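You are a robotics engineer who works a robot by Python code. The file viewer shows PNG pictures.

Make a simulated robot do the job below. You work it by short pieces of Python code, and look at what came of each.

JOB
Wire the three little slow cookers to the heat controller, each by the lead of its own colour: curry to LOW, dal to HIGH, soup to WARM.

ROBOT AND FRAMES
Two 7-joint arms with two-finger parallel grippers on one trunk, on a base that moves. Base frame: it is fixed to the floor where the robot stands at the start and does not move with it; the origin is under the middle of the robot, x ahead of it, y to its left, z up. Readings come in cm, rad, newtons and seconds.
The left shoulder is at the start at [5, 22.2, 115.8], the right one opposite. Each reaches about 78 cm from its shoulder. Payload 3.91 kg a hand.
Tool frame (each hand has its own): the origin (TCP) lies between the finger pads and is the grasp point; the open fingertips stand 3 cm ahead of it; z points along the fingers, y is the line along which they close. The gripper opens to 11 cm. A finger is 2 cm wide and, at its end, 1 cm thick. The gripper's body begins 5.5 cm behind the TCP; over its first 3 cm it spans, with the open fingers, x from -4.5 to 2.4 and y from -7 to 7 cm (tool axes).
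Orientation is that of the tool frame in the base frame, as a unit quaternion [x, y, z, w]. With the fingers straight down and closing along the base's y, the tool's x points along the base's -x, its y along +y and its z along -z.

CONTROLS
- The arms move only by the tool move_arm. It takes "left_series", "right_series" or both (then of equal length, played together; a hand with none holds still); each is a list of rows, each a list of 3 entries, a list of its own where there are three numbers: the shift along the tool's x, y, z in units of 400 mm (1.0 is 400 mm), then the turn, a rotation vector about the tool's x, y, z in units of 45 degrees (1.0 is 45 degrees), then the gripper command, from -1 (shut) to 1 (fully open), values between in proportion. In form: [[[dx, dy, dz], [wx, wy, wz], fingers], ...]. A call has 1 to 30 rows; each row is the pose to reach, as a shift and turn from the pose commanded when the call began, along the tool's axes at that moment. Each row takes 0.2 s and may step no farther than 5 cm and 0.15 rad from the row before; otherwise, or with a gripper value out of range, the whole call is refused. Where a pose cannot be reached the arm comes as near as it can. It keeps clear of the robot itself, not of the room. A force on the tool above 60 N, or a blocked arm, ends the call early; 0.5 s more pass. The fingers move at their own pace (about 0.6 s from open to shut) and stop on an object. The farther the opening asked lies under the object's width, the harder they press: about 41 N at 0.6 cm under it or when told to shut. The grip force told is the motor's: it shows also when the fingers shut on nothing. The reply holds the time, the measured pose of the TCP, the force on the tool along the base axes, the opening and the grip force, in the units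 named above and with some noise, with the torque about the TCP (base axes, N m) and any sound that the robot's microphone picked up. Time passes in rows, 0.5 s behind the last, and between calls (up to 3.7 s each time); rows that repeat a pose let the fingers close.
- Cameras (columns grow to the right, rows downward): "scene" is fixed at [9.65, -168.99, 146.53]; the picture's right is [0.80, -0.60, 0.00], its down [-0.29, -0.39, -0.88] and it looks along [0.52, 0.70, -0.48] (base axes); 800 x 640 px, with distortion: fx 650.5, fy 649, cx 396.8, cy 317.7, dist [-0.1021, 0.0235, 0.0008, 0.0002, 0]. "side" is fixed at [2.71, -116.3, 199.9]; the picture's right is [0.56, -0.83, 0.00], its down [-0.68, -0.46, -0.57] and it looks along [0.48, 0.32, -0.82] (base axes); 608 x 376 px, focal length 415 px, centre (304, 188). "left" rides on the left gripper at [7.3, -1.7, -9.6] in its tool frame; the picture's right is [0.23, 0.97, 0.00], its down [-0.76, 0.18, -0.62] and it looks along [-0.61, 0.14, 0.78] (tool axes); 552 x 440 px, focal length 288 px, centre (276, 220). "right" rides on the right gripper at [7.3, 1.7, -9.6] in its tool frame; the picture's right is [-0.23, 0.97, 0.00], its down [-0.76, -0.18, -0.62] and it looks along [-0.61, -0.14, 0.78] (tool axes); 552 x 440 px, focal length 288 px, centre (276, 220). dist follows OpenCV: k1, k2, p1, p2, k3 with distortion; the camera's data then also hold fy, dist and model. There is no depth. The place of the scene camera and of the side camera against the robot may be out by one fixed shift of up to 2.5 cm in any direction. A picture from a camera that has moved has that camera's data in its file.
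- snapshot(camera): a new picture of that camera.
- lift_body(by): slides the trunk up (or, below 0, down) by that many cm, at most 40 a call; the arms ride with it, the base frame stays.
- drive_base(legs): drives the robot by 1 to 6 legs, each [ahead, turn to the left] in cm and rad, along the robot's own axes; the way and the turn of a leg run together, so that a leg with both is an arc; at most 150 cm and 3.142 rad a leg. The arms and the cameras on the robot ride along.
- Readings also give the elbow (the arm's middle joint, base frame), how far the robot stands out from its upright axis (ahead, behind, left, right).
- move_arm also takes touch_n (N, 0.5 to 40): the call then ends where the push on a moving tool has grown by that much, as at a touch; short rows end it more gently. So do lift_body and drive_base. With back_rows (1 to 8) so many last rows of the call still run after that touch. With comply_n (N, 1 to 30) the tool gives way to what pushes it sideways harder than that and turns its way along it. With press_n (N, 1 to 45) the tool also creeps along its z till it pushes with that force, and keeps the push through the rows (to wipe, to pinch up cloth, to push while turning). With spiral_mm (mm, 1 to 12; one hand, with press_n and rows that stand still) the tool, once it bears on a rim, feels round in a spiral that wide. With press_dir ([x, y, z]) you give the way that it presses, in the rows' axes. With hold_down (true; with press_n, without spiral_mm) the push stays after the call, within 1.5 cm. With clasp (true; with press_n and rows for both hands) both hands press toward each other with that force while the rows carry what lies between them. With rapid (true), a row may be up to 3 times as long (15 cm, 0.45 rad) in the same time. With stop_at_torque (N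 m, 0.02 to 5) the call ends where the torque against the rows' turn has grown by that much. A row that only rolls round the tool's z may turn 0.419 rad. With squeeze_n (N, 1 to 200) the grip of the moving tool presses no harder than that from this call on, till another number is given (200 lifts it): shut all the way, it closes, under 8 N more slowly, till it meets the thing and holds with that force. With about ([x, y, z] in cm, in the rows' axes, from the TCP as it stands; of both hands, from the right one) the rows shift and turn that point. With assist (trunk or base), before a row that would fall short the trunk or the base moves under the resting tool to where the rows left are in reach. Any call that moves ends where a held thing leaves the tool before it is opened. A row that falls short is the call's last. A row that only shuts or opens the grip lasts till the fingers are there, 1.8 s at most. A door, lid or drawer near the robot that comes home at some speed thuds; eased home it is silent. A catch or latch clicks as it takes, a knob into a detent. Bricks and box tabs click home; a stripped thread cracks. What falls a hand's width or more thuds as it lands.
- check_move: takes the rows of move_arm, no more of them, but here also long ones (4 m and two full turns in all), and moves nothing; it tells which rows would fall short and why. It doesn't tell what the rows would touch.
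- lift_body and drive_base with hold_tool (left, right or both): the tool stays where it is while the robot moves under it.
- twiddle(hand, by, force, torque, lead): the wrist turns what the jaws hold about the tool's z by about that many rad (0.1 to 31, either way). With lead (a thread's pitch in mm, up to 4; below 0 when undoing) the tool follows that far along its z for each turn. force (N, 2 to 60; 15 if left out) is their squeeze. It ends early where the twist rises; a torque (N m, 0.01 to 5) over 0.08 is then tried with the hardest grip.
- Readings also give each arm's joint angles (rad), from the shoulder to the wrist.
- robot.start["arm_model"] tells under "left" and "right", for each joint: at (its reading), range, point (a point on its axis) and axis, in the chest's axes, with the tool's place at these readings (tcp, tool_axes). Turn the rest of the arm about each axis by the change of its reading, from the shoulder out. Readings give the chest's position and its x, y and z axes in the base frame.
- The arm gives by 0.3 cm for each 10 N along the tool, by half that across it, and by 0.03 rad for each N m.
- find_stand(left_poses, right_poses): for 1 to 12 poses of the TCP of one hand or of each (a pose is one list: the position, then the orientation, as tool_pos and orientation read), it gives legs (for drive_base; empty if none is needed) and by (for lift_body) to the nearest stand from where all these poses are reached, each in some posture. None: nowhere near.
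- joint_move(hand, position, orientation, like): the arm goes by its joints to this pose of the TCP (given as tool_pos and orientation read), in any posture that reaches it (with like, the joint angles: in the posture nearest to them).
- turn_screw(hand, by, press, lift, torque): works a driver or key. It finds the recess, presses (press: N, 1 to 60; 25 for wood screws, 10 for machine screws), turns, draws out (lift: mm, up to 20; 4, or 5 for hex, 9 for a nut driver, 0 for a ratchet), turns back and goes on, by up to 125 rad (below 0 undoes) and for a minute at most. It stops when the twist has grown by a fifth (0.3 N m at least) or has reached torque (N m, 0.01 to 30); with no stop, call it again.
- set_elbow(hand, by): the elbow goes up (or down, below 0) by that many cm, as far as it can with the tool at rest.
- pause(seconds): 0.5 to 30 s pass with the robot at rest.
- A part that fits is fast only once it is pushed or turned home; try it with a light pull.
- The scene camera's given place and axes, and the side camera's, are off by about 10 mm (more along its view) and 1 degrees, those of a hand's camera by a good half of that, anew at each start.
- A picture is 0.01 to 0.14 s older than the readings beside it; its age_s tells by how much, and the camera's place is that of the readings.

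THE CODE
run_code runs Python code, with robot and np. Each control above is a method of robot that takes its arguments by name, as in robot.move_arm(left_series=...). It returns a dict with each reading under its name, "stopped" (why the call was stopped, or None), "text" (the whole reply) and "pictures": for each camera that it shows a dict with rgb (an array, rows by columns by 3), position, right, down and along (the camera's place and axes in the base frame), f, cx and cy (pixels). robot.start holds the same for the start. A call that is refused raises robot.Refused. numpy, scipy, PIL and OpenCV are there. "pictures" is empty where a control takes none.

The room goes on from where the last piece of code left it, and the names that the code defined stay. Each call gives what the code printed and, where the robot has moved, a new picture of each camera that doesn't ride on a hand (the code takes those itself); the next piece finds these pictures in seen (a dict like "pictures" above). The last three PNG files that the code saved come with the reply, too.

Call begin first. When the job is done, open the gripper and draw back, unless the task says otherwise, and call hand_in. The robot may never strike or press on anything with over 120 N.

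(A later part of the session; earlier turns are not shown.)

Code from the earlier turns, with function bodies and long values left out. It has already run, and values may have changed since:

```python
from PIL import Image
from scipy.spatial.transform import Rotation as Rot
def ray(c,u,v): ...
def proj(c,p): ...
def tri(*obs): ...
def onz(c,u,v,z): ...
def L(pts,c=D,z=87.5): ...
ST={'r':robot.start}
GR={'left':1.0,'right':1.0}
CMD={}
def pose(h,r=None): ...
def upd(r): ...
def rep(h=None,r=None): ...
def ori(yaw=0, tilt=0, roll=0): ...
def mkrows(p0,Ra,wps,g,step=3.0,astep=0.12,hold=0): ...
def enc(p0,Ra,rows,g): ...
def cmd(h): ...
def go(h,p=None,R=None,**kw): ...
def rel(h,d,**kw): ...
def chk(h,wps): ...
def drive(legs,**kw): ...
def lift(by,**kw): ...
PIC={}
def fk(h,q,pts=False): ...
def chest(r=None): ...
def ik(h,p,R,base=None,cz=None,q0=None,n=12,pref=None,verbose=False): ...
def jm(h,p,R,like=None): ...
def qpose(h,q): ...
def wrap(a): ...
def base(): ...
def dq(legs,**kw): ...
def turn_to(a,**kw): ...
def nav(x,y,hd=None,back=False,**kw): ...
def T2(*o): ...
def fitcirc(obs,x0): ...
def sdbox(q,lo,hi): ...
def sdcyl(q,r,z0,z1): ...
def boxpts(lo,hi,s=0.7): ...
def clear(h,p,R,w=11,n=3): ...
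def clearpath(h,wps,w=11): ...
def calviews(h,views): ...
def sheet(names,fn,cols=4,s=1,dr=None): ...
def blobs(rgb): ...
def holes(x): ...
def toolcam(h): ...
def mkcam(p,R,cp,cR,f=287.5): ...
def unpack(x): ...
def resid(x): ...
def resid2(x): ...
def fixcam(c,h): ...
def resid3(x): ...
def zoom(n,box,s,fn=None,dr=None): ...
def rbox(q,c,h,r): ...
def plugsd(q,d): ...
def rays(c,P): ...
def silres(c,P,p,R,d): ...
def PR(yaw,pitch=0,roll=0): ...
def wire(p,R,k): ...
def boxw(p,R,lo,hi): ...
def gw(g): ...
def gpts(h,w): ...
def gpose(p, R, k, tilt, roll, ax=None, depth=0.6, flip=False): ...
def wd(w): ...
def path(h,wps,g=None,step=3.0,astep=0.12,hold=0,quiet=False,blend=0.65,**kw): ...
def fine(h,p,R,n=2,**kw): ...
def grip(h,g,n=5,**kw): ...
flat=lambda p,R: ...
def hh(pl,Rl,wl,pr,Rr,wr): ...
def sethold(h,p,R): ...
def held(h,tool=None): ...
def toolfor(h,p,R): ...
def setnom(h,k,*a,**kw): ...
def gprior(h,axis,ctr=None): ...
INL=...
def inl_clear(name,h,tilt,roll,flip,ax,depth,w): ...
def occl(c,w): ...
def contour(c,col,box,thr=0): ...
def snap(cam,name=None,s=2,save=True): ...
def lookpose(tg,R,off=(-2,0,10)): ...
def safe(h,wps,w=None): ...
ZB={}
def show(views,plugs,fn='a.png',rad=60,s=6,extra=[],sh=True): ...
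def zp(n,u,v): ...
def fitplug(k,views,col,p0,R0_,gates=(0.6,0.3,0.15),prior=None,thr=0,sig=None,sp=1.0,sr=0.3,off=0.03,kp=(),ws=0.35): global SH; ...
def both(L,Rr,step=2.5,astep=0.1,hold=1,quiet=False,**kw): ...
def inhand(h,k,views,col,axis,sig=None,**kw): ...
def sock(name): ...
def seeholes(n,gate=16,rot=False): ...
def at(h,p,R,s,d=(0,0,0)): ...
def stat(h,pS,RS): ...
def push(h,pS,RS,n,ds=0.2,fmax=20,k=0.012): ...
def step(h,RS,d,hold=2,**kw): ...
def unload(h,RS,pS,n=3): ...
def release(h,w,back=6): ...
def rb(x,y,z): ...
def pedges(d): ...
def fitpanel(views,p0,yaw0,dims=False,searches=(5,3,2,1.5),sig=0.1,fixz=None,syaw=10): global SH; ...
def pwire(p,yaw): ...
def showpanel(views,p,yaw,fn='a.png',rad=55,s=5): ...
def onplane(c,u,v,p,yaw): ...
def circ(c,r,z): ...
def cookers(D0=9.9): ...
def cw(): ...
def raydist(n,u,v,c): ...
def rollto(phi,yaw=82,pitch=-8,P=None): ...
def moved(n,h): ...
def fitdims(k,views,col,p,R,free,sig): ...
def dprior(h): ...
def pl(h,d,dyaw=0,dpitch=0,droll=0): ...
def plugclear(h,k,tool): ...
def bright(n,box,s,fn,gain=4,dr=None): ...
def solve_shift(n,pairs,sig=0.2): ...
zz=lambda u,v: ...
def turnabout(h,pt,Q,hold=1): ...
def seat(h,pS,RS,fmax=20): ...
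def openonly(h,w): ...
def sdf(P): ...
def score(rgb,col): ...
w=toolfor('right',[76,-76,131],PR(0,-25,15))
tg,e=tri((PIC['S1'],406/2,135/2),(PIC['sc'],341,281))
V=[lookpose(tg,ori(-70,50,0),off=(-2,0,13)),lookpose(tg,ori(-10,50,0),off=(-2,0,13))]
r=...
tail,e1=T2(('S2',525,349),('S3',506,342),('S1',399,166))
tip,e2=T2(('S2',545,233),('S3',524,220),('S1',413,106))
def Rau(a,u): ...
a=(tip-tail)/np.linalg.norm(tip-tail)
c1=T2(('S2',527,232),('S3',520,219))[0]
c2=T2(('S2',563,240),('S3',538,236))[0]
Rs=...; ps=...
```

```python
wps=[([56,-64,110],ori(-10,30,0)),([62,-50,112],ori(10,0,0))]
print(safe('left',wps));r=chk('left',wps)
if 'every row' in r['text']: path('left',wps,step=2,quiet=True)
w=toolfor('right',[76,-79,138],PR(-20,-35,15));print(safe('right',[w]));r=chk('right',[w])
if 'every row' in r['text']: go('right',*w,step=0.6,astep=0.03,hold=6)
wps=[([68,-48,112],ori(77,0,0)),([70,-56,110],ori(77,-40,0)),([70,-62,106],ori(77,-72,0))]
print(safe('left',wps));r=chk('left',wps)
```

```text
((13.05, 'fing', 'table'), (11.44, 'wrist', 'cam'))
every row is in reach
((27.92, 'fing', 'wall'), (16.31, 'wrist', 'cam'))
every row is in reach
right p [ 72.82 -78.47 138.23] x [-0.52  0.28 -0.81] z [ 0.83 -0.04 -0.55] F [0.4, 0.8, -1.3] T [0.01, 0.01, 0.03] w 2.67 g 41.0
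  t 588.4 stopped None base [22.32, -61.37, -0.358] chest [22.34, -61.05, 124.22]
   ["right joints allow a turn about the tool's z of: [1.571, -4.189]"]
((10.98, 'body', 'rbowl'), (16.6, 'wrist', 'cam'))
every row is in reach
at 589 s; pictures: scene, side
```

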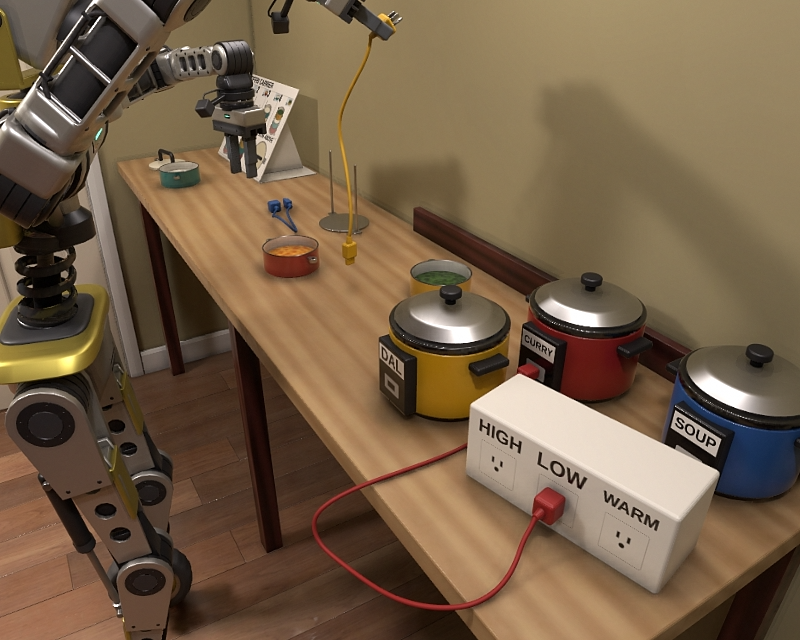

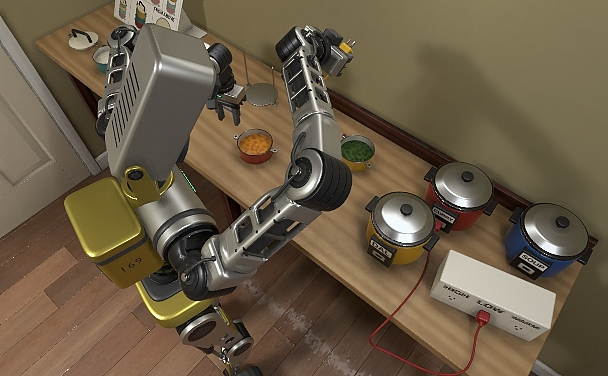

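```python
path('left',wps,g=wd(5),step=2,hold=3);print(ST['r']['left_elbow'],ST['r']['left_joint angles'])
snap('left','S4')
go('left',[64,-64,106],ori(100,-65,0),step=2,hold=3,quiet=True);snap('left','S5');print(ST['r']['left_elbow'],ST['r']['left_joint angles'])
```

```text
left p [ 70.   -61.74 106.04] x [-0.06 -0.31  0.95] z [-0.22 -0.92 -0.31] F [1.2, 0.4, 0.7] T [0.03, -0.01, 0.04] w 4.96 g 0.1
  t 594.3 stopped None base [22.32, -61.37, -0.358] chest [22.3, -60.99, 124.06]
   ["left joints allow a turn about the tool's z of: [5.061, -1.571]"]
[56.53, -22.35, 117.68] [1.108, 1.129, -1.374, 1.726, 2.651, -0.819, 1.616]
[41.2, -37.44, 95.45] [0.079, 0.22, 0.072, 2.257, 1.107, -1.456, 2.525]
at 598 s; pictures: scene, side, S4.png, S5.png
```

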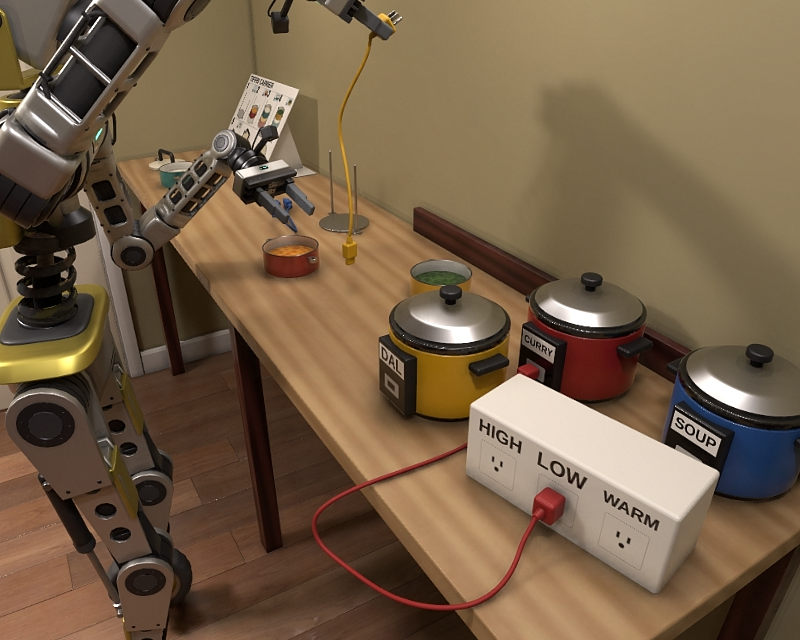

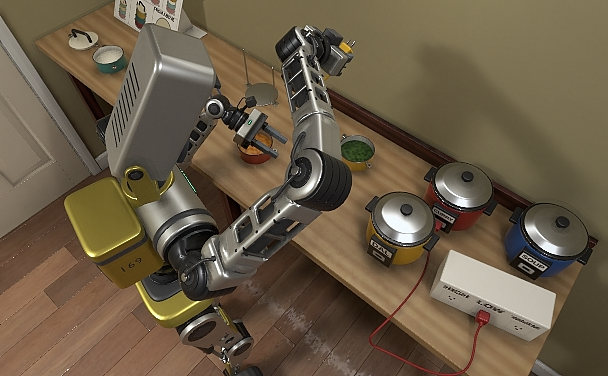

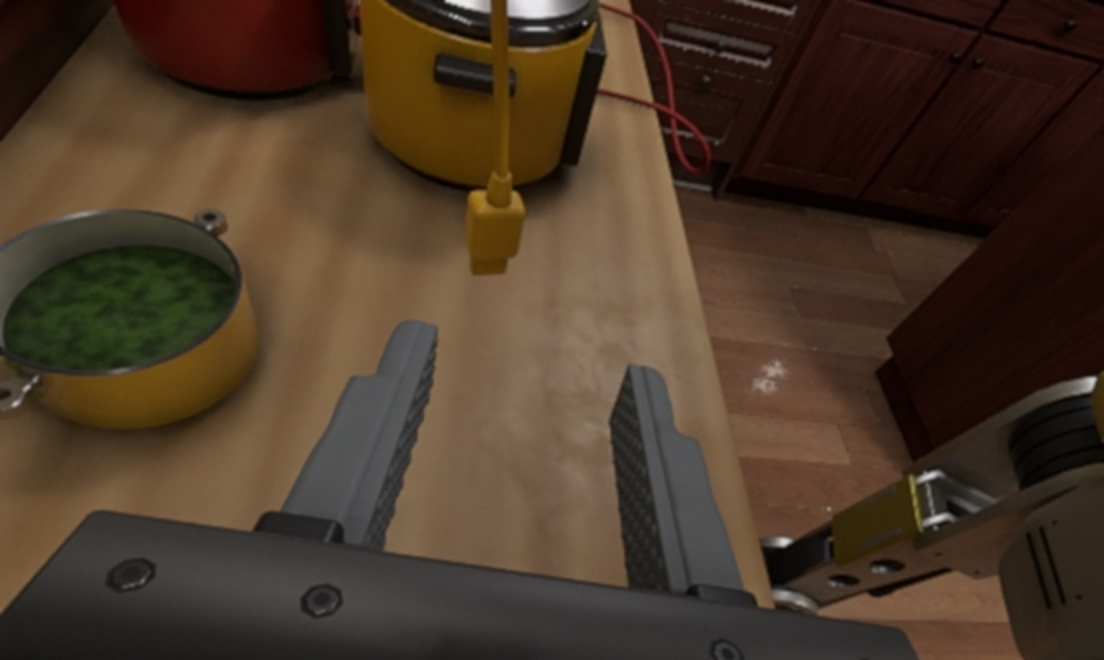

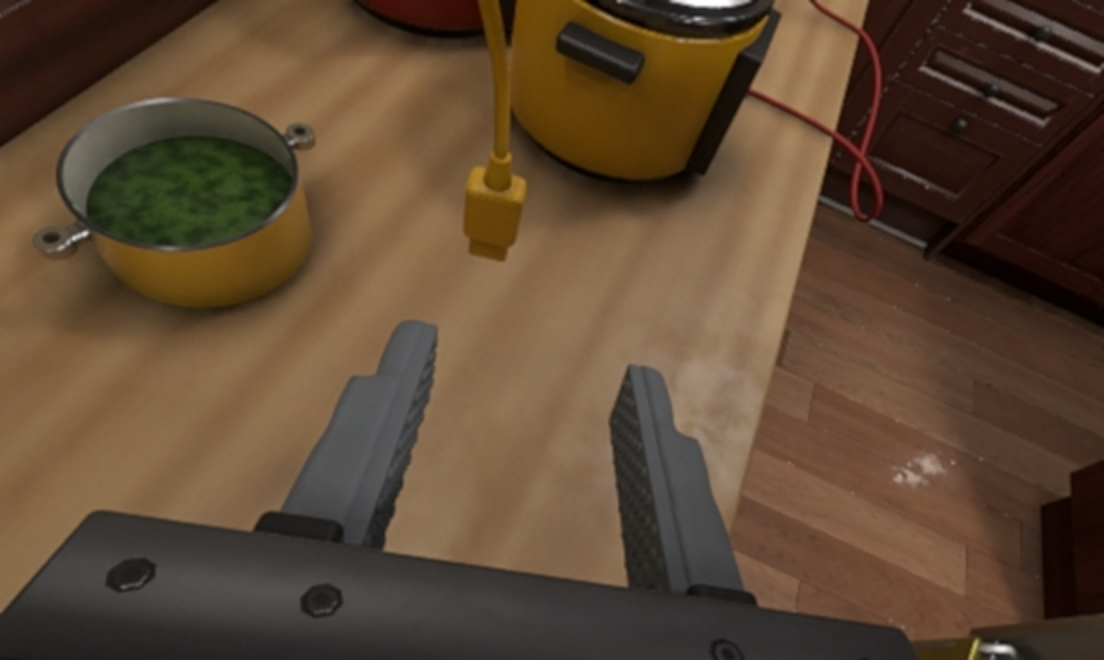

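```python
tail,e1=T2(('S4',501,175),('S5',500,157));tip,e2=T2(('S4',489,270),('S5',488,255));print(tail,e1,tip,e2,np.linalg.norm(tip-tail))
a=(tip-tail)/np.linalg.norm(tip-tail);best=[]
for az in (70,85,100):
    Rs=Rau([0,0,-1],[np.cos(np.radians(az)),np.sin(np.radians(az)),0]);ps=tail+[0,0,-3.85]
    ps,Rs=fitplug('s',['S4','S5'],'yellow',ps,Rs,gates=(0.4,0.25,0.12),kp=[('S4',np.array([-3.8,0,0]),np.array([501,175])/2),('S5',np.array([-3.8,0,0]),np.array([500,157])/2)]);print(Rs.as_matrix().T.round(2).ravel())
show(['S4','S5'],[(ps,Rs,'s')],rad=45,s=8)
g=gpose(ps,Rs,'s',18,0,ax=-1.65,depth=0.6);print(g[0],clear('left',*g,3.6,2));ik('left',*g,verbose=True)
print([ (t,inl_clear('dal','left',t,0,False,-1.65,0.6,2.3)) for t in (15,18,22)])
```

```text
[ 68.59 -76.88 102.98] [0.07 0.07] [ 68.51 -76.69  97.97] [0.05 0.05] 5.012938463847785
s p [ 68.58 -76.55  99.36] ypr [93.9 88.5 38.9] n [72, 95] mean/rms 0.043 0.05 shifts [ 0.02  0.05 -0.05 -0.02 -0.05  0.06] kp [ 0.3 -0.2 -0.1 -0.2]
[-0.    0.03 -1.   -0.82  0.57  0.02  0.57  0.82  0.02]
s p [ 68.56 -76.51  99.51] ypr [-106.1   89.   155.3] n [82, 133] mean/rms 0.047 0.044 shifts [ 0.06  0.07 -0.07 -0.06 -0.07  0.08] kp [ 0.4  0.  -0.  -0.8]
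[-0.   -0.02 -1.   -0.99 -0.15  0.01 -0.15  0.99 -0.02]
s p [ 68.57 -76.49  99.52] ypr [-96.6  89.  162.4] n [83, 130] mean/rms 0.046 0.043 shifts [ 0.06  0.07 -0.08 -0.06 -0.07  0.08] kp [ 0.6  0.1 -0.  -0.8]
[-0.   -0.02 -1.   -0.98 -0.19  0.01 -0.19  0.98 -0.02]
[ 68.14 -74.21 101.88] [(9.7, 'wrist', 'rbowl'), (9.98, 'body', 'rbowl')]
   0.0014 [ 0.5   0.67 -0.79  1.91 -1.96  0.51 -0.36] elbow [ 52.98 -30.28 103.56]
   0.0014 [ 1.22  0.85 -1.72  1.91 -0.37 -0.11 -1.53] elbow [ 60.77 -29.29 116.64]
   0.0055 [ 0.35  0.51 -0.55  1.91  1.16 -0.7   2.64] elbow [ 49.58 -32.98  99.83]
   0.0065 [ 1.35  0.83 -1.87  1.91  2.3   0.16  2.15] elbow [ 61.63 -30.   118.78]
[(15, ((0.78, 'body', 'dal'), (0.53, 'fing', 'dal'))), (18, ((1.25, 'body', 'dal'), (0.51, 'fing', 'dal'))), (22, ((1.88, 'body', 'dal'), (0.5, 'fing', 'dal')))]
at 598 s; pictures: a.png
```

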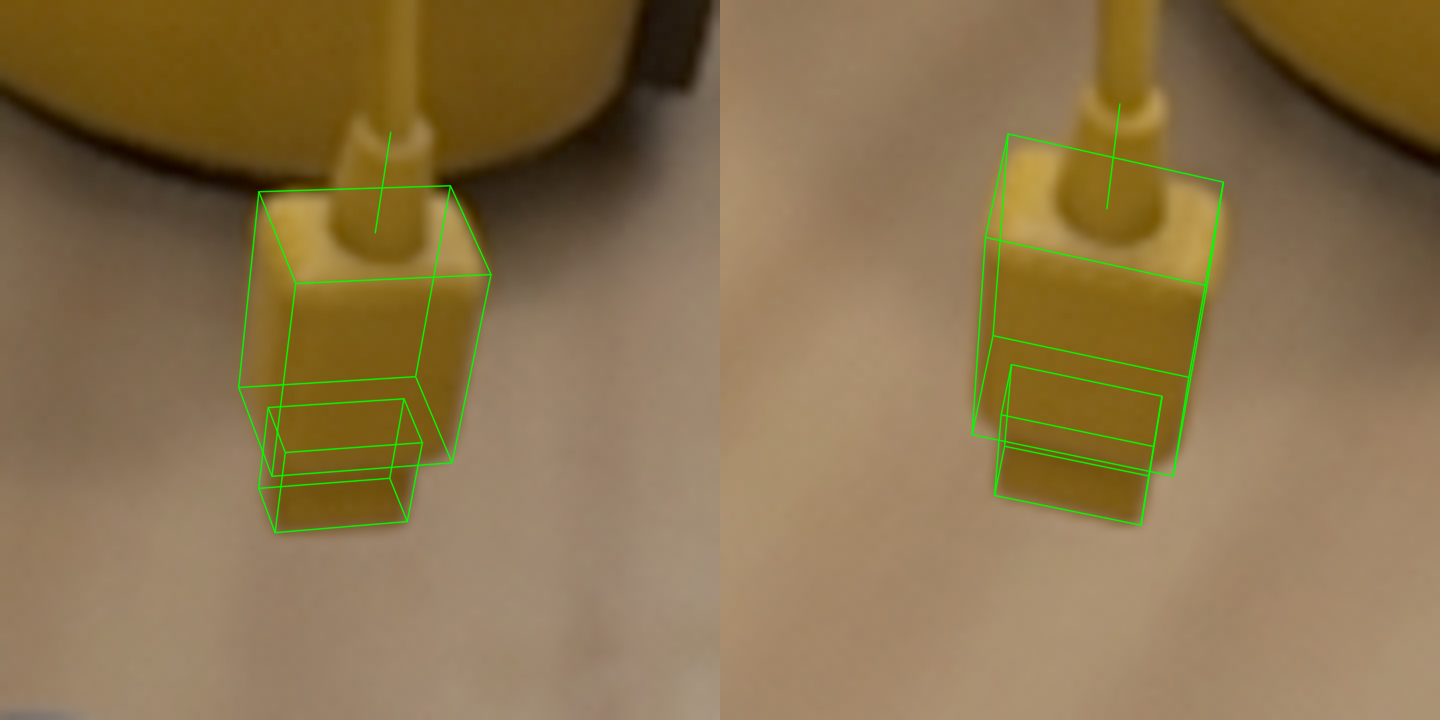

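```python
Rs_=Rot.from_euler('z',-4,degrees=True)*Rs
g=gpose(ps,Rs_,'s',19,0,ax=-1.65,depth=0.6);wps=[(g[0]-g[1].apply([0,0,7]),g[1]),(g[0]-g[1].apply([0,0,3.5]),g[1])]
print(safe('left',wps));r=chk('left',wps+[g])
if 'every row' in r['text']:
    path('left',wps[:1],g=wd(3.8),step=1.5,quiet=True);print(ST['r']['left_elbow'])
    if ST['r']['left_elbow'][2]>94:
        path('left',wps[1:],step=1,hold=3);print(ST['r']['left_elbow'],ST['r']['left_joint angles'])
        snap('left','S6',save=False)
        ps2,Rs2=fitplug('s',['S6','S4','S5'],'yellow',ps,Rs,gates=(0.4,0.25,0.12),sig=[0.02,0.12,0.12]);print(Rs2.as_matrix().T.round(2).ravel())
        show(['S6'],[(ps2,Rs2,'s')],rad=80,s=5)
```

```text
((9.59, 'body', 'rbowl'), (20.68, 'cam', 'cam'))
every row is in reach
[42.57, -39.88, 95.71]
left p [ 67.88 -70.88 103.01] x [ 0.04 -0.31  0.95] z [ 0.11 -0.94 -0.31] F [-0.3, -0.3, -1.2] T [0.0, -0.01, 0.03] w 3.78 g 0.1
  t 600.7 stopped None base [22.32, -61.36, -0.358] chest [22.34, -61.06, 124.14]
   ["left joints allow a turn about the tool's z of: [5.585, -0.698]"]
[42.64, -42.03, 95.45] [0.183, 0.101, -0.047, 1.948, 1.108, -1.29, 2.313]
s p [ 68.59 -76.44  99.79] ypr [107.3  88.5   8.3] n [164, 84, 139] mean/rms 0.04 0.043 shifts [ 0.   -0.    0.01  0.06  0.16 -0.16 -0.11 -0.   -0.01] kp []
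[-0.01  0.02 -1.   -0.99 -0.16  0.   -0.16  0.99  0.03]
at 601 s; pictures: scene, side, a.png
```

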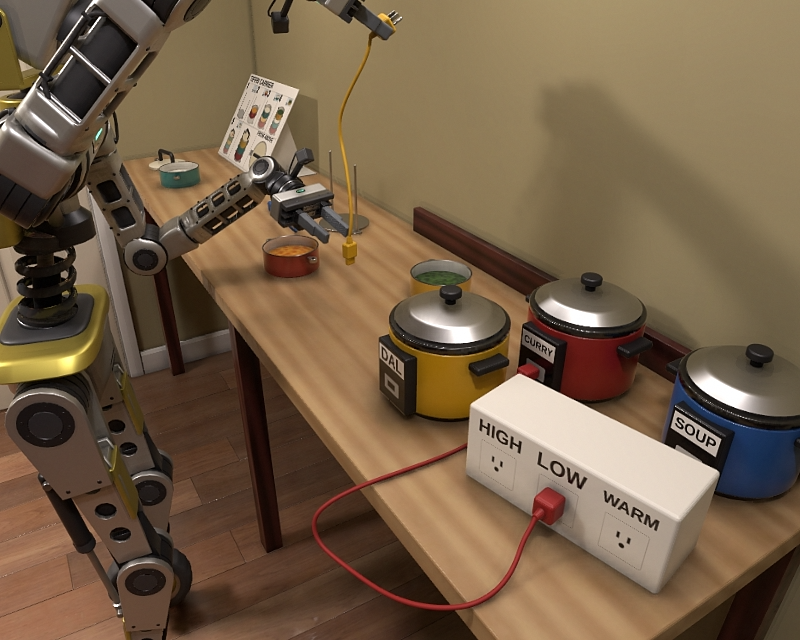

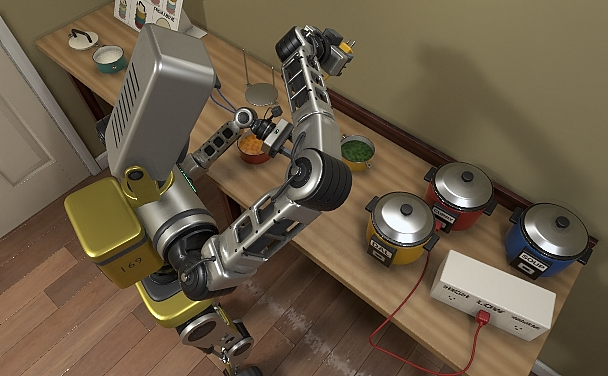

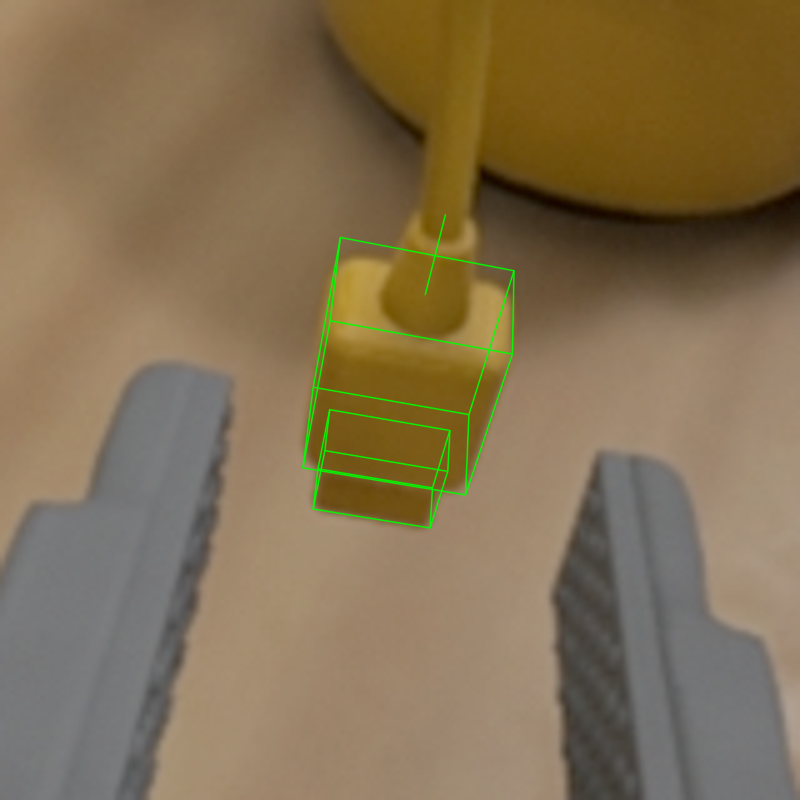

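```python
x0,y0,s,o=ZB['S6'];sc=score(PIC['S6']['rgb'],'yellow')[y0:y0+160,x0:x0+160]
print(sc[62,55:110].round(2));print(sc[40:70,70].round(2))
for thr in (0,0.05,0.1):
    p,R=fitplug('s',['S6','S4','S5'],'yellow',ps,Rs,gates=(0.4,0.25,0.12),sig=[0.02,0.12,0.12],thr=thr);print(R.as_matrix().T.round(2).ravel())
show(['S6','S5'],[(p,R,'s')],rad=45,s=8)
Image.fromarray(np.clip(128+sc*400,0,255).astype(np.uint8)).resize((800,800),Image.NEAREST).save('b.png')
```

```text
[-0.12 -0.11 -0.1  -0.11 -0.11 -0.09 -0.1  -0.09 -0.02  0.05  0.15  0.25  0.28  0.3   0.25  0.2   0.19  0.2   0.19  0.18  0.17  0.3   0.54  0.53
  0.48  0.43  0.42  0.38  0.38  0.4   0.36  0.38  0.41  0.41  0.38  0.38  0.44  0.47  0.21  0.05  0.05  0.07  0.06  0.05  0.09  0.09  0.07  0.09
  0.01 -0.08 -0.08 -0.08 -0.08 -0.08 -0.09]
[-0.1  -0.11 -0.09 -0.09 -0.09 -0.09 -0.09 -0.09 -0.09 -0.07  0.01  0.08  0.09  0.16  0.23  0.24  0.22  0.23  0.23  0.25  0.22  0.23  0.2   0.17
  0.11  0.08  0.08  0.1   0.21  0.29]
s p [ 68.59 -76.44  99.79] ypr [107.3  88.5   8.3] n [164, 84, 139] mean/rms 0.04 0.043 shifts [ 0.   -0.    0.01  0.06  0.16 -0.16 -0.11 -0.   -0.01] kp []
[-0.01  0.02 -1.   -0.99 -0.16  0.   -0.16  0.99  0.03]
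s p [ 68.59 -76.68  99.52] ypr [107.2  88.5   8.6] n [173, 97, 131] mean/rms 0.03 0.041 shifts [ 0.   -0.    0.   -0.01  0.11 -0.15 -0.06 -0.03 -0.  ] kp []
[-0.01  0.02 -1.   -0.99 -0.15  0.   -0.15  0.99  0.03]
s p [ 68.6  -76.96  99.17] ypr [160.   89.4  61.2] n [150, 108, 127] mean/rms 0.024 0.04 shifts [ 0.   -0.    0.   -0.1   0.07 -0.06 -0.   -0.05  0.03] kp []
[-0.01  0.   -1.   -0.99 -0.15  0.01 -0.15  0.99  0.01]
at 601 s; pictures: a.png, b.png
```

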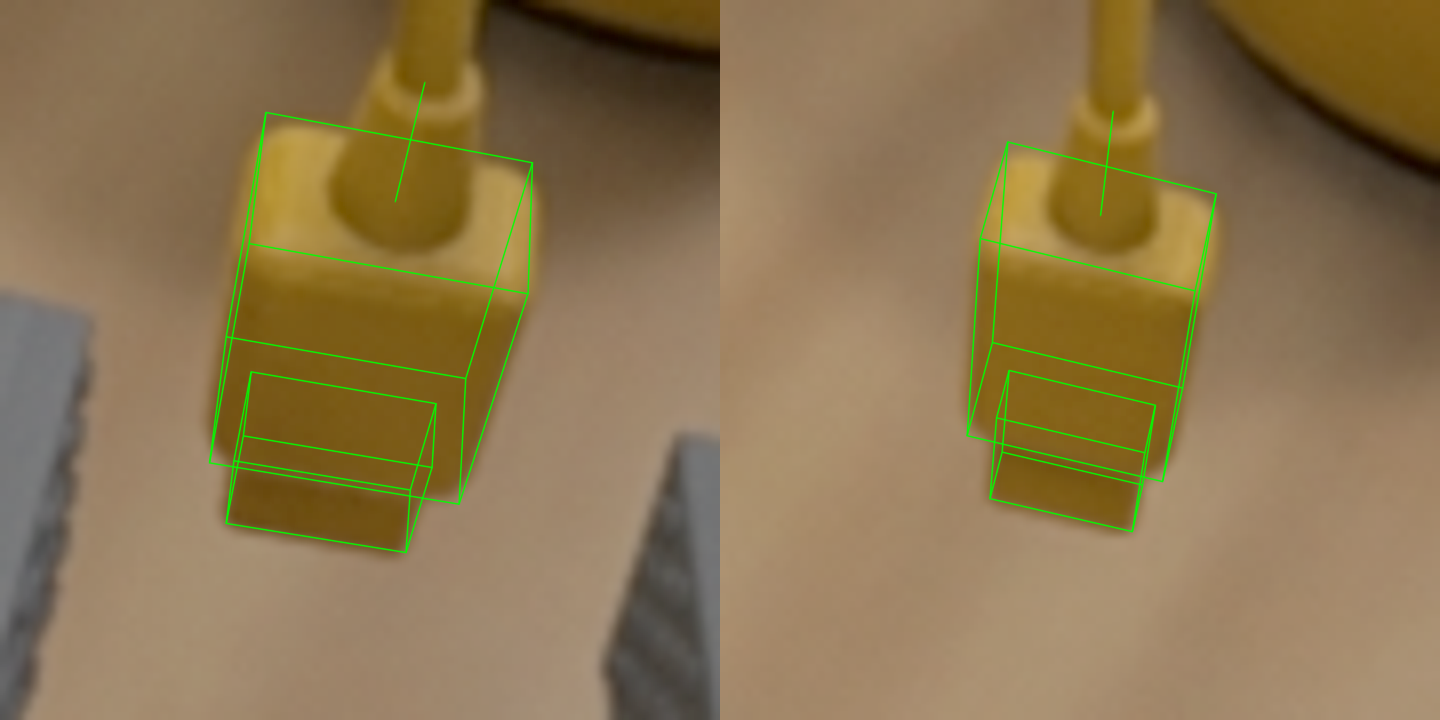

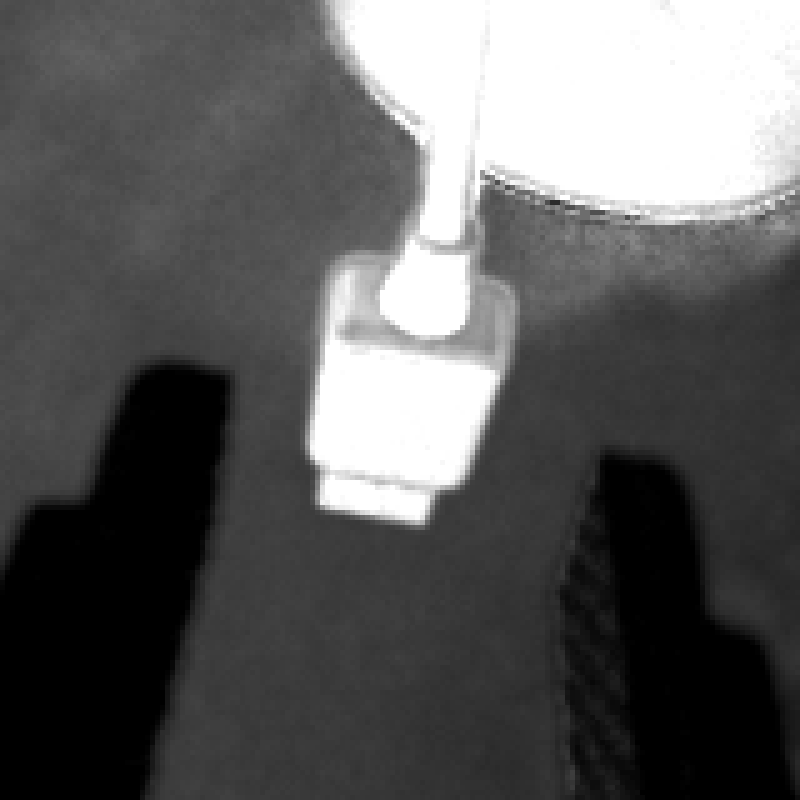

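```python
def score(rgb,col):
    f=np.asarray(rgb,float)+4;r,g,b=f[...,0],f[...,1],f[...,2]
    if col=='red': return (r-g)/(r+g)-0.32
    if col=='blue': return (b-r)/(b+r)-0.05
    if col=='yellow': return (g-b)/(g+b)-0.395
ps2=np.array([68.59,-76.82,99.3]);Rs2=Rau([0,0.012,-1],[-0.15,0.99,0])
g=gpose(ps2,Rs2,'s',19,0,ax=-1.62,depth=0.62)
go('left',*g,step=0.5,hold=2,quiet=True);fine('left',*g,n=1);rep('left');print(g[0])
snap('left','S7',save=False)
p,R=fitplug('s',['S7','S6','S4','S5'],'yellow',ps2,Rs2,gates=(0.3,0.2,0.12),sig=[0.02,0.1,0.12,0.12]);
setnom('left','s',19,0,ax=-1.62,depth=0.62);pn,Rn=held('left');print('vs nominal',Rn.inv().apply(p-pn),np.degrees((Rn.inv()*R).as_rotvec()))
show(['S7'],[(p,R,'s')],rad=70,s=6)
```

```text
left p [ 68.26 -74.64 101.81] x [ 0.05 -0.34  0.94] z [ 0.14 -0.93 -0.34] F [0.8, 0.3, -0.2] T [-0.01, 0.01, -0.01] w 3.78 g 0.0
  t 603.4 stopped None base [22.32, -61.36, -0.358] chest [22.34, -61.06, 124.14]
   ["left joints allow a turn about the tool's z of: [6.283, -0.349]"]
[ 68.25 -74.62 101.72]
s p [ 68.58 -76.87  99.31] ypr [138.   89.3  39.1] n [183, 177, 97, 131] mean/rms 0.027 0.041 shifts [ 0.   -0.    0.    0.02  0.03  0.04 -0.05  0.1  -0.1  -0.01 -0.02  0.  ] kp []
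vs nominal [ 0.07  0.02 -0.05] [-0.13  0.37  0.29]
at 603 s; pictures: scene, side, a.png
```

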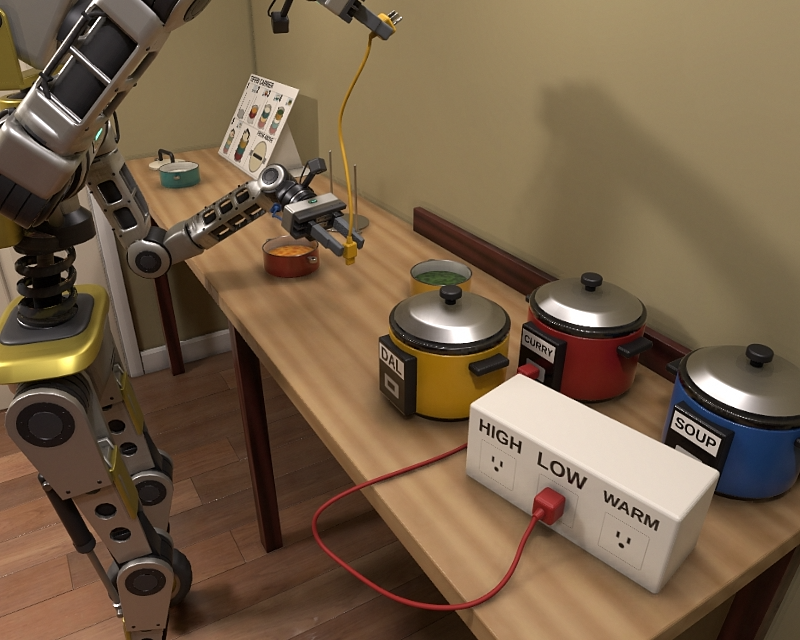

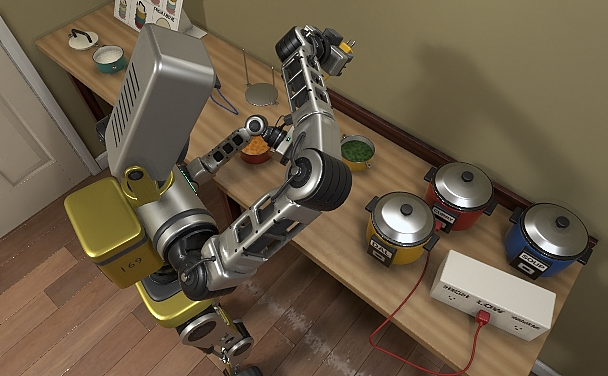

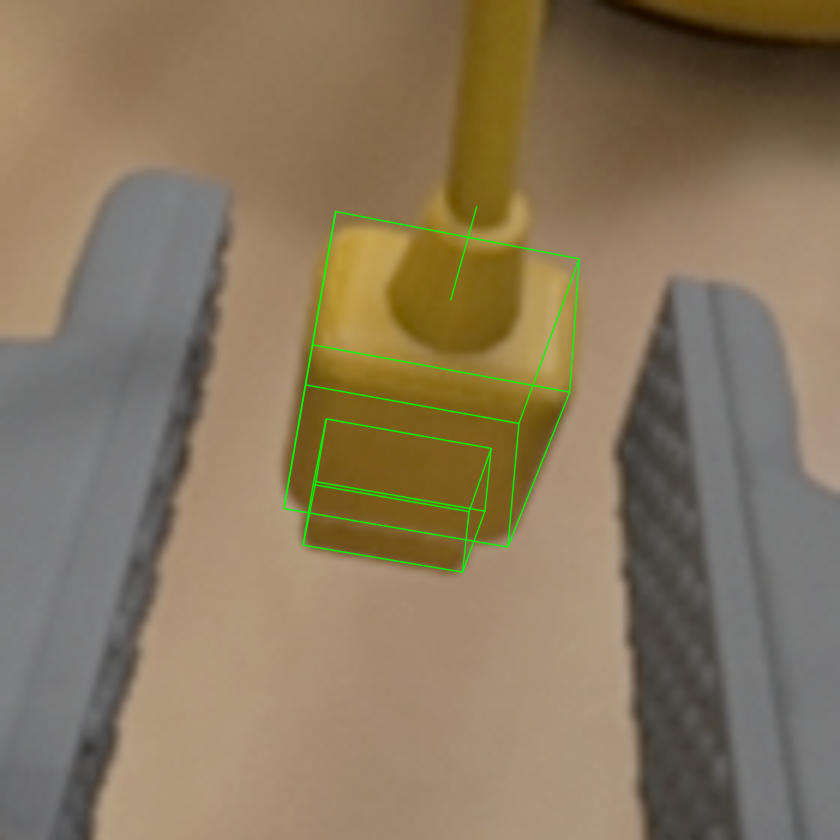

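```python
sethold('left',p,R)
rows=[[[0,0,0],[0,0,0],float(wd(w))] for w in (3.4,3.0,2.7,2.4,2.1,1.8,1.4,0.5,0,0)]
upd(robot.move_arm(left_series=rows));GR['left']=-1;CMD.pop('left',None);rep('left')
snap('left','S8',save=False)
p,R=inhand('left','s',['S8'],'yellow',[0,1,0],sp=0.2,sr=0.06)
show(['S8'],[(p,R,'s')],rad=70,s=6)
```

```text
left p [ 68.25 -74.6  101.81] x [ 0.05 -0.34  0.94] z [ 0.14 -0.93 -0.34] F [0.2, -0.7, 0.1] T [0.02, -0.02, 0.0] w 2.27 g 37.7
  t 605.6 stopped None base [22.32, -61.37, -0.358] chest [22.34, -61.06, 124.14]
   ["left joints allow a turn about the tool's z of: [6.283, -0.349]"]
s p [ 68.61 -76.84  99.27] ypr [165.1  89.4  66.4] n [100] mean/rms 0.024 0.046 shifts [ 0.01  0.   -0.  ] kp []
  vs held: d [ 0.03 -0.04 -0.01] rot [0.1 0.3 0.1]
at 606 s; pictures: scene, side, a.png
```

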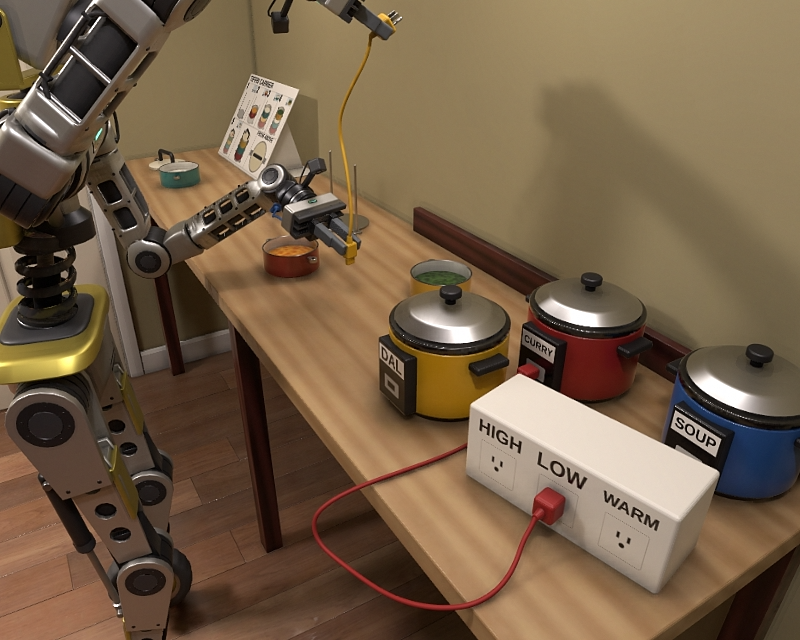

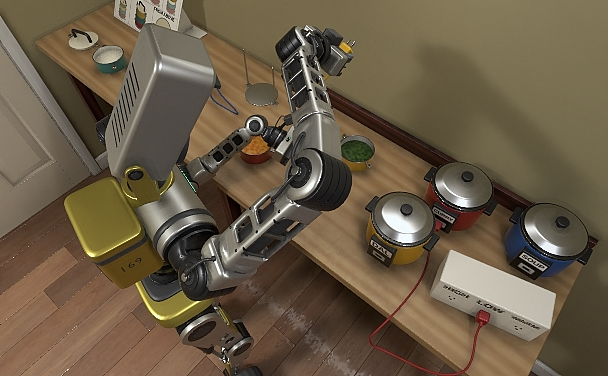

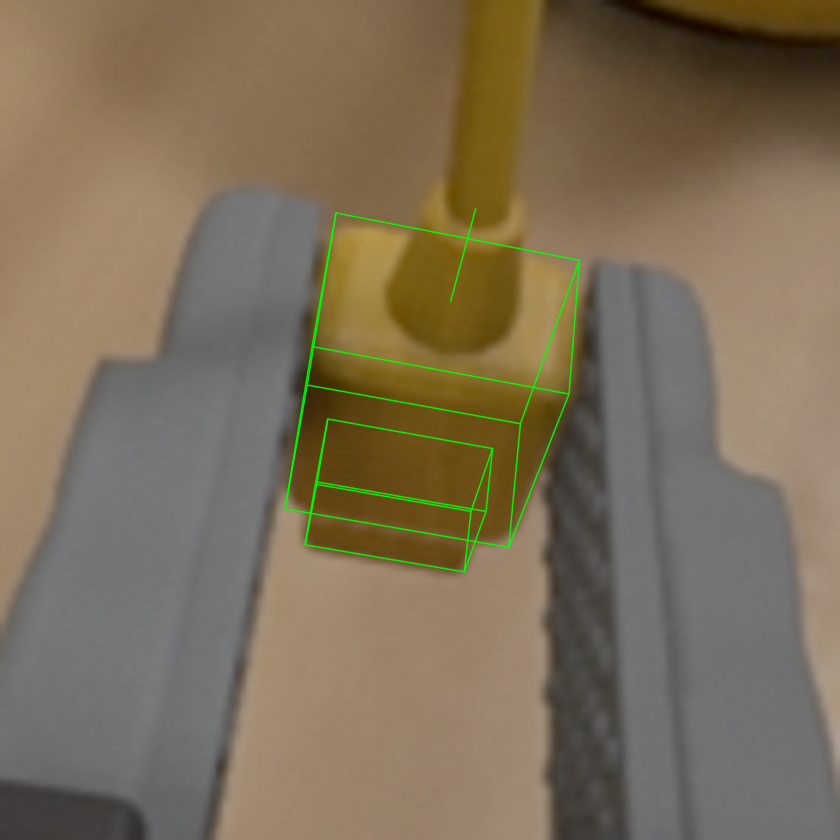

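```python
sethold('left',p,R)
def tails():
    a,Ra=held('left');b,Rb=held('right');return np.linalg.norm(a+Ra.apply([-3.85,0,0])-b-Rb.apply([-3.85,0,0])).round(1)
print(tails())
w=toolfor('right',[70,-91,124],PR(-5,-15,5));print(safe('right',[w]));r=chk('right',[w])
if 'every row' in r['text']: go('right',*w,step=1.2,astep=0.05,hold=1,quiet=True)
print(tails(),ST['r']['right_contact_force'],ST['r']['right_elbow'])
wps=[toolfor('left',[68,-70,106],PR(85,50,0)),toolfor('left',[68,-68,112],PR(50,10,0)),toolfor('left',[66,-69,118],PR(0,-5,0))]
print(safe('left',wps));r=chk('left',wps)
if 'every row' in r['text']:
    for w in wps:
        go('left',*w,step=1.2,astep=0.07,quiet=True);print(tails(),ST['r']['left_contact_force'],ST['r']['left_elbow'],ST['r']['left_width'])
rep()
```

```text
33.0
((21.09, 'fing', 'dal'), (19.42, 'cam', 'fing'))
every row is in reach
24.1 [1.0, -0.4, -0.4] [31.54, -106.35, 139.0]
((12.49, 'body', 'rbowl'), (5.54, 'cam', 'body'))
every row is in reach
22.8 [-0.4, -0.1, -0.1] [57.61, -43.44, 105.02] 2.27
22.2 [-1.0, 0.2, -0.1] [64.27, -44.1, 124.98] 2.27
22.6 [0.1, 0.4, -0.3] [62.83, -41.42, 134.35] 2.27
left p [ 63.31 -69.02 119.92] x [-0.91  0.01 -0.42] z [ 0.42 -0.01 -0.91] F [0.1, 0.4, -0.3] T [-0.01, 0.0, 0.02] w 2.27 g 38.0
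right p [ 67.07 -90.88 125.24] x [-0.82  0.11 -0.57] z [ 0.57  0.03 -0.82] F [-0.3, 0.5, -0.8] T [0.04, 0.02, 0.04] w 2.67 g 40.9
  t 618.3 stopped None base [22.32, -61.36, -0.358] chest [22.24, -61.05, 124.37]
   ["left joints allow a turn about the tool's z of: [4.712, -1.047]"]
at 618 s; pictures: scene, side
```

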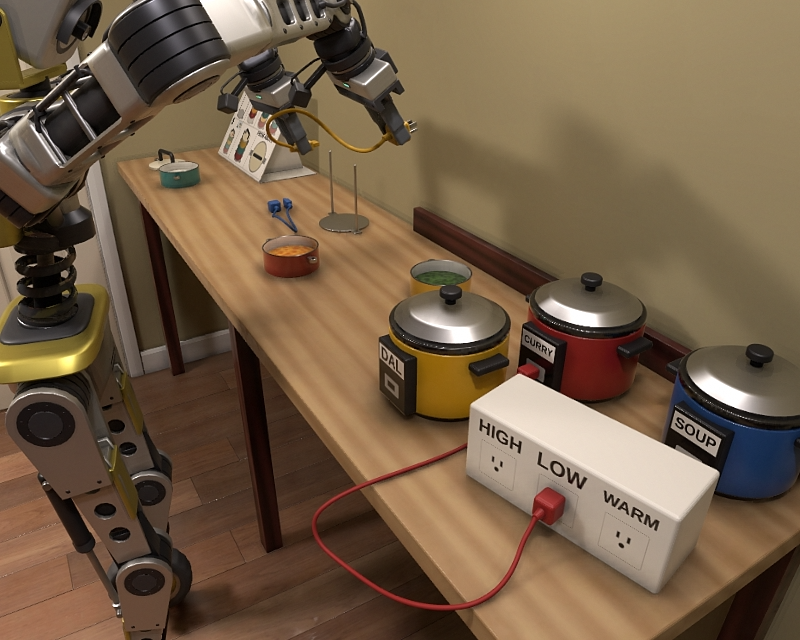

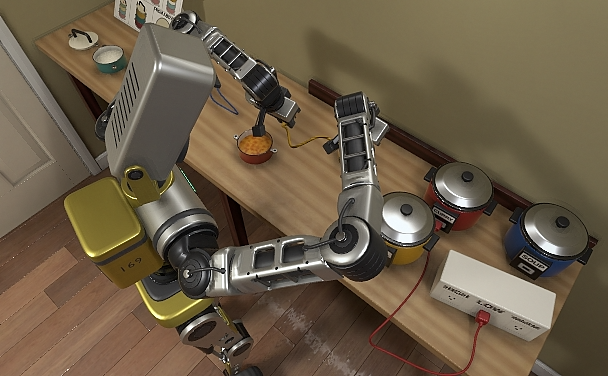

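```python
pH,RH=sock('HIGH');pD,RD=INL['dal'][0],PR(INL['dal'][1])
for bx in (2,8):
  for cz in (124,118):
    print(bx,cz)
    for s in (-8,0):
        ik('right',*at('right',pH,RH,s),base=(bx,-116,0),cz=cz,q0=ST['r']['right_joint angles'],verbose=True)
        ik('left',*at('left',pD,RD,s),base=(bx,-116,0),cz=cz,q0=ST['r']['left_joint angles'],verbose=True)
hd=np.degrees(base()[2])
L=toolfor('left',rb(46,12,116),PR(hd-7));Rr=toolfor('right',rb(46,-12,116),PR(hd+7))
print(L[0],Rr[0],clear('left',*L,2.3,1),clear('right',*Rr,2.7,1),hh(*L,2.3,*Rr,2.7)[0]);a=chk('left',[L]);b=chk('right',[Rr])
if 'every row' in a['text'] and 'every row' in b['text']: both(L,Rr,step=1.5,astep=0.06)
print(tails())
```

```text
2 124
   0.002 [ 1.22  0.68 -1.57  1.95  0.91 -1.34  1.22] elbow [  29.83 -155.48  115.61]
   0.0018 [ 1.19  0.69 -1.55  1.94  0.9  -1.33  1.19] elbow [ 29.48 -76.3  115.12]
   0.0013 [ 1.27  0.54 -1.55  1.6   1.01 -1.26  1.02] elbow [  32.36 -151.79  116.1 ]
   0.0012 [ 1.22  0.54 -1.49  1.58  0.98 -1.27  0.97] elbow [ 31.93 -80.12 114.94]
2 118
   0.0025 [ 1.45  0.7  -1.64  2.01  1.09 -1.37  1.26] elbow [  30.82 -155.91  114.9 ]
   0.0024 [ 1.42  0.71 -1.62  2.    1.08 -1.36  1.23] elbow [ 30.53 -75.81 114.34]
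   0.0016 [ 1.43  0.56 -1.57  1.66  1.15 -1.32  1.03] elbow [  32.97 -152.4   114.21]
   0.0015 [ 1.41  0.57 -1.56  1.65  1.14 -1.31  1.01] elbow [ 32.79 -79.41 113.72]
8 124
   0.0038 [ 1.2   0.74 -1.63  2.17  0.83 -1.41  1.39] elbow [  34.7  -156.82  115.46]
   0.0035 [ 1.17  0.75 -1.6   2.16  0.82 -1.4   1.35] elbow [ 34.2  -74.85 114.92]
   0.0017 [ 1.25  0.63 -1.59  1.86  0.94 -1.32  1.2 ] elbow [  36.92 -154.15  116.02]
   0.0016 [ 1.21  0.64 -1.55  1.85  0.92 -1.32  1.15] elbow [ 36.47 -77.63 115.15]
8 118
   0.005 [ 1.47  0.75 -1.7   2.24  1.05 -1.41  1.44] elbow [  35.99 -157.04  115.35]
   0.0048 [ 1.44  0.77 -1.68  2.23  1.03 -1.41  1.4 ] elbow [ 35.58 -74.57 114.7 ]
   0.0021 [ 1.45  0.65 -1.63  1.92  1.11 -1.35  1.22] elbow [  37.72 -154.61  114.86]
   0.002 [ 1.42  0.66 -1.62  1.91  1.1  -1.35  1.19] elbow [ 37.47 -77.11 114.31]
[ 67.39 -65.04 118.28] [ 58.78 -88.16 118.12] [(23.31, 'fing', 'rbowl')] [(17.61, 'fing', 'dal')] (13.46, 'body', 'body')
every row is in reach
every row is in reach
left p [ 67.35 -65.04 118.32] x [-0.83  0.44 -0.34] z [ 0.3  -0.16 -0.94] F [0.3, -0.9, 0.1] T [0.01, 0.0, -0.02] w 2.27 g 38.2
right p [ 58.8  -88.28 118.14] x [-0.92  0.22 -0.34] z [ 0.33 -0.08 -0.94] F [-0.4, -0.1, 0.0] T [0.05, -0.03, -0.01] w 2.67 g 41.5
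  t 620.7 stopped None base [22.32, -61.37, -0.358] chest [22.24, -61.07, 124.37]
   ["left joints allow a turn about the tool's z of: [4.014, -1.745]", "right joints allow a turn about the tool's z of: [1.92, -4.014]"]
25.0
at 621 s; pictures: scene, side
```

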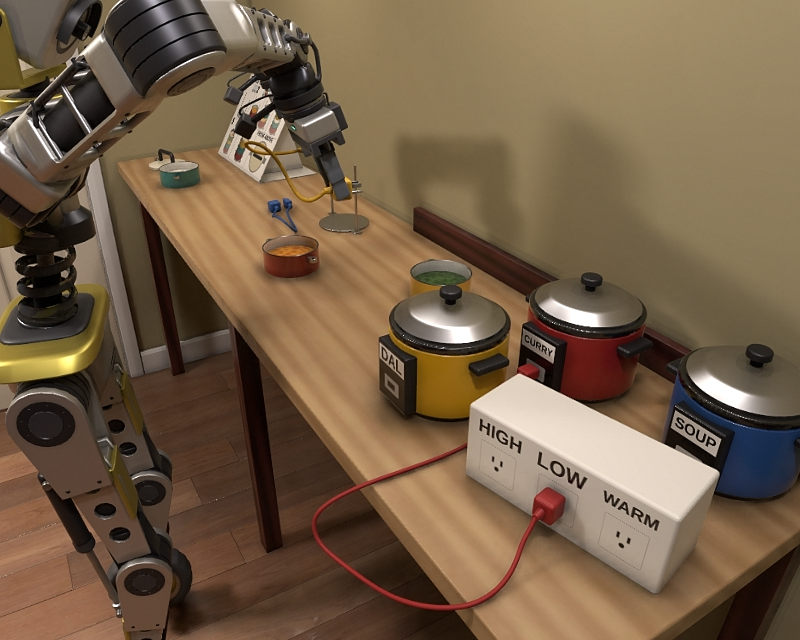

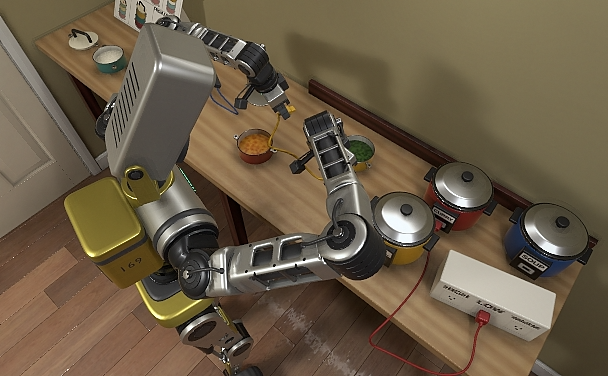

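```python
dq([[-21,0]]);nav(2,-116,0);rep();print(tails())
snap('right','R0');snap('left','L0')
```

```text
base [   3.13 -115.88    0.03]
left p [  46.57 -102.62  118.43] x [-0.94  0.09 -0.34] z [ 0.34 -0.03 -0.94] F [-0.7, -0.1, -1.3] T [0.03, -0.03, 0.03] w 2.27 g 38.2
right p [  47.65 -127.44  118.24] x [-0.93 -0.15 -0.34] z [ 0.34  0.05 -0.94] F [0.0, -0.6, -0.5] T [0.01, 0.02, -0.05] w 2.67 g 41.1
  t 634.1 stopped None base [3.13, -115.88, 0.028] chest [3.41, -116.08, 124.33]
25.1
at 634 s; pictures: scene, side, R0.png, L0.png
```

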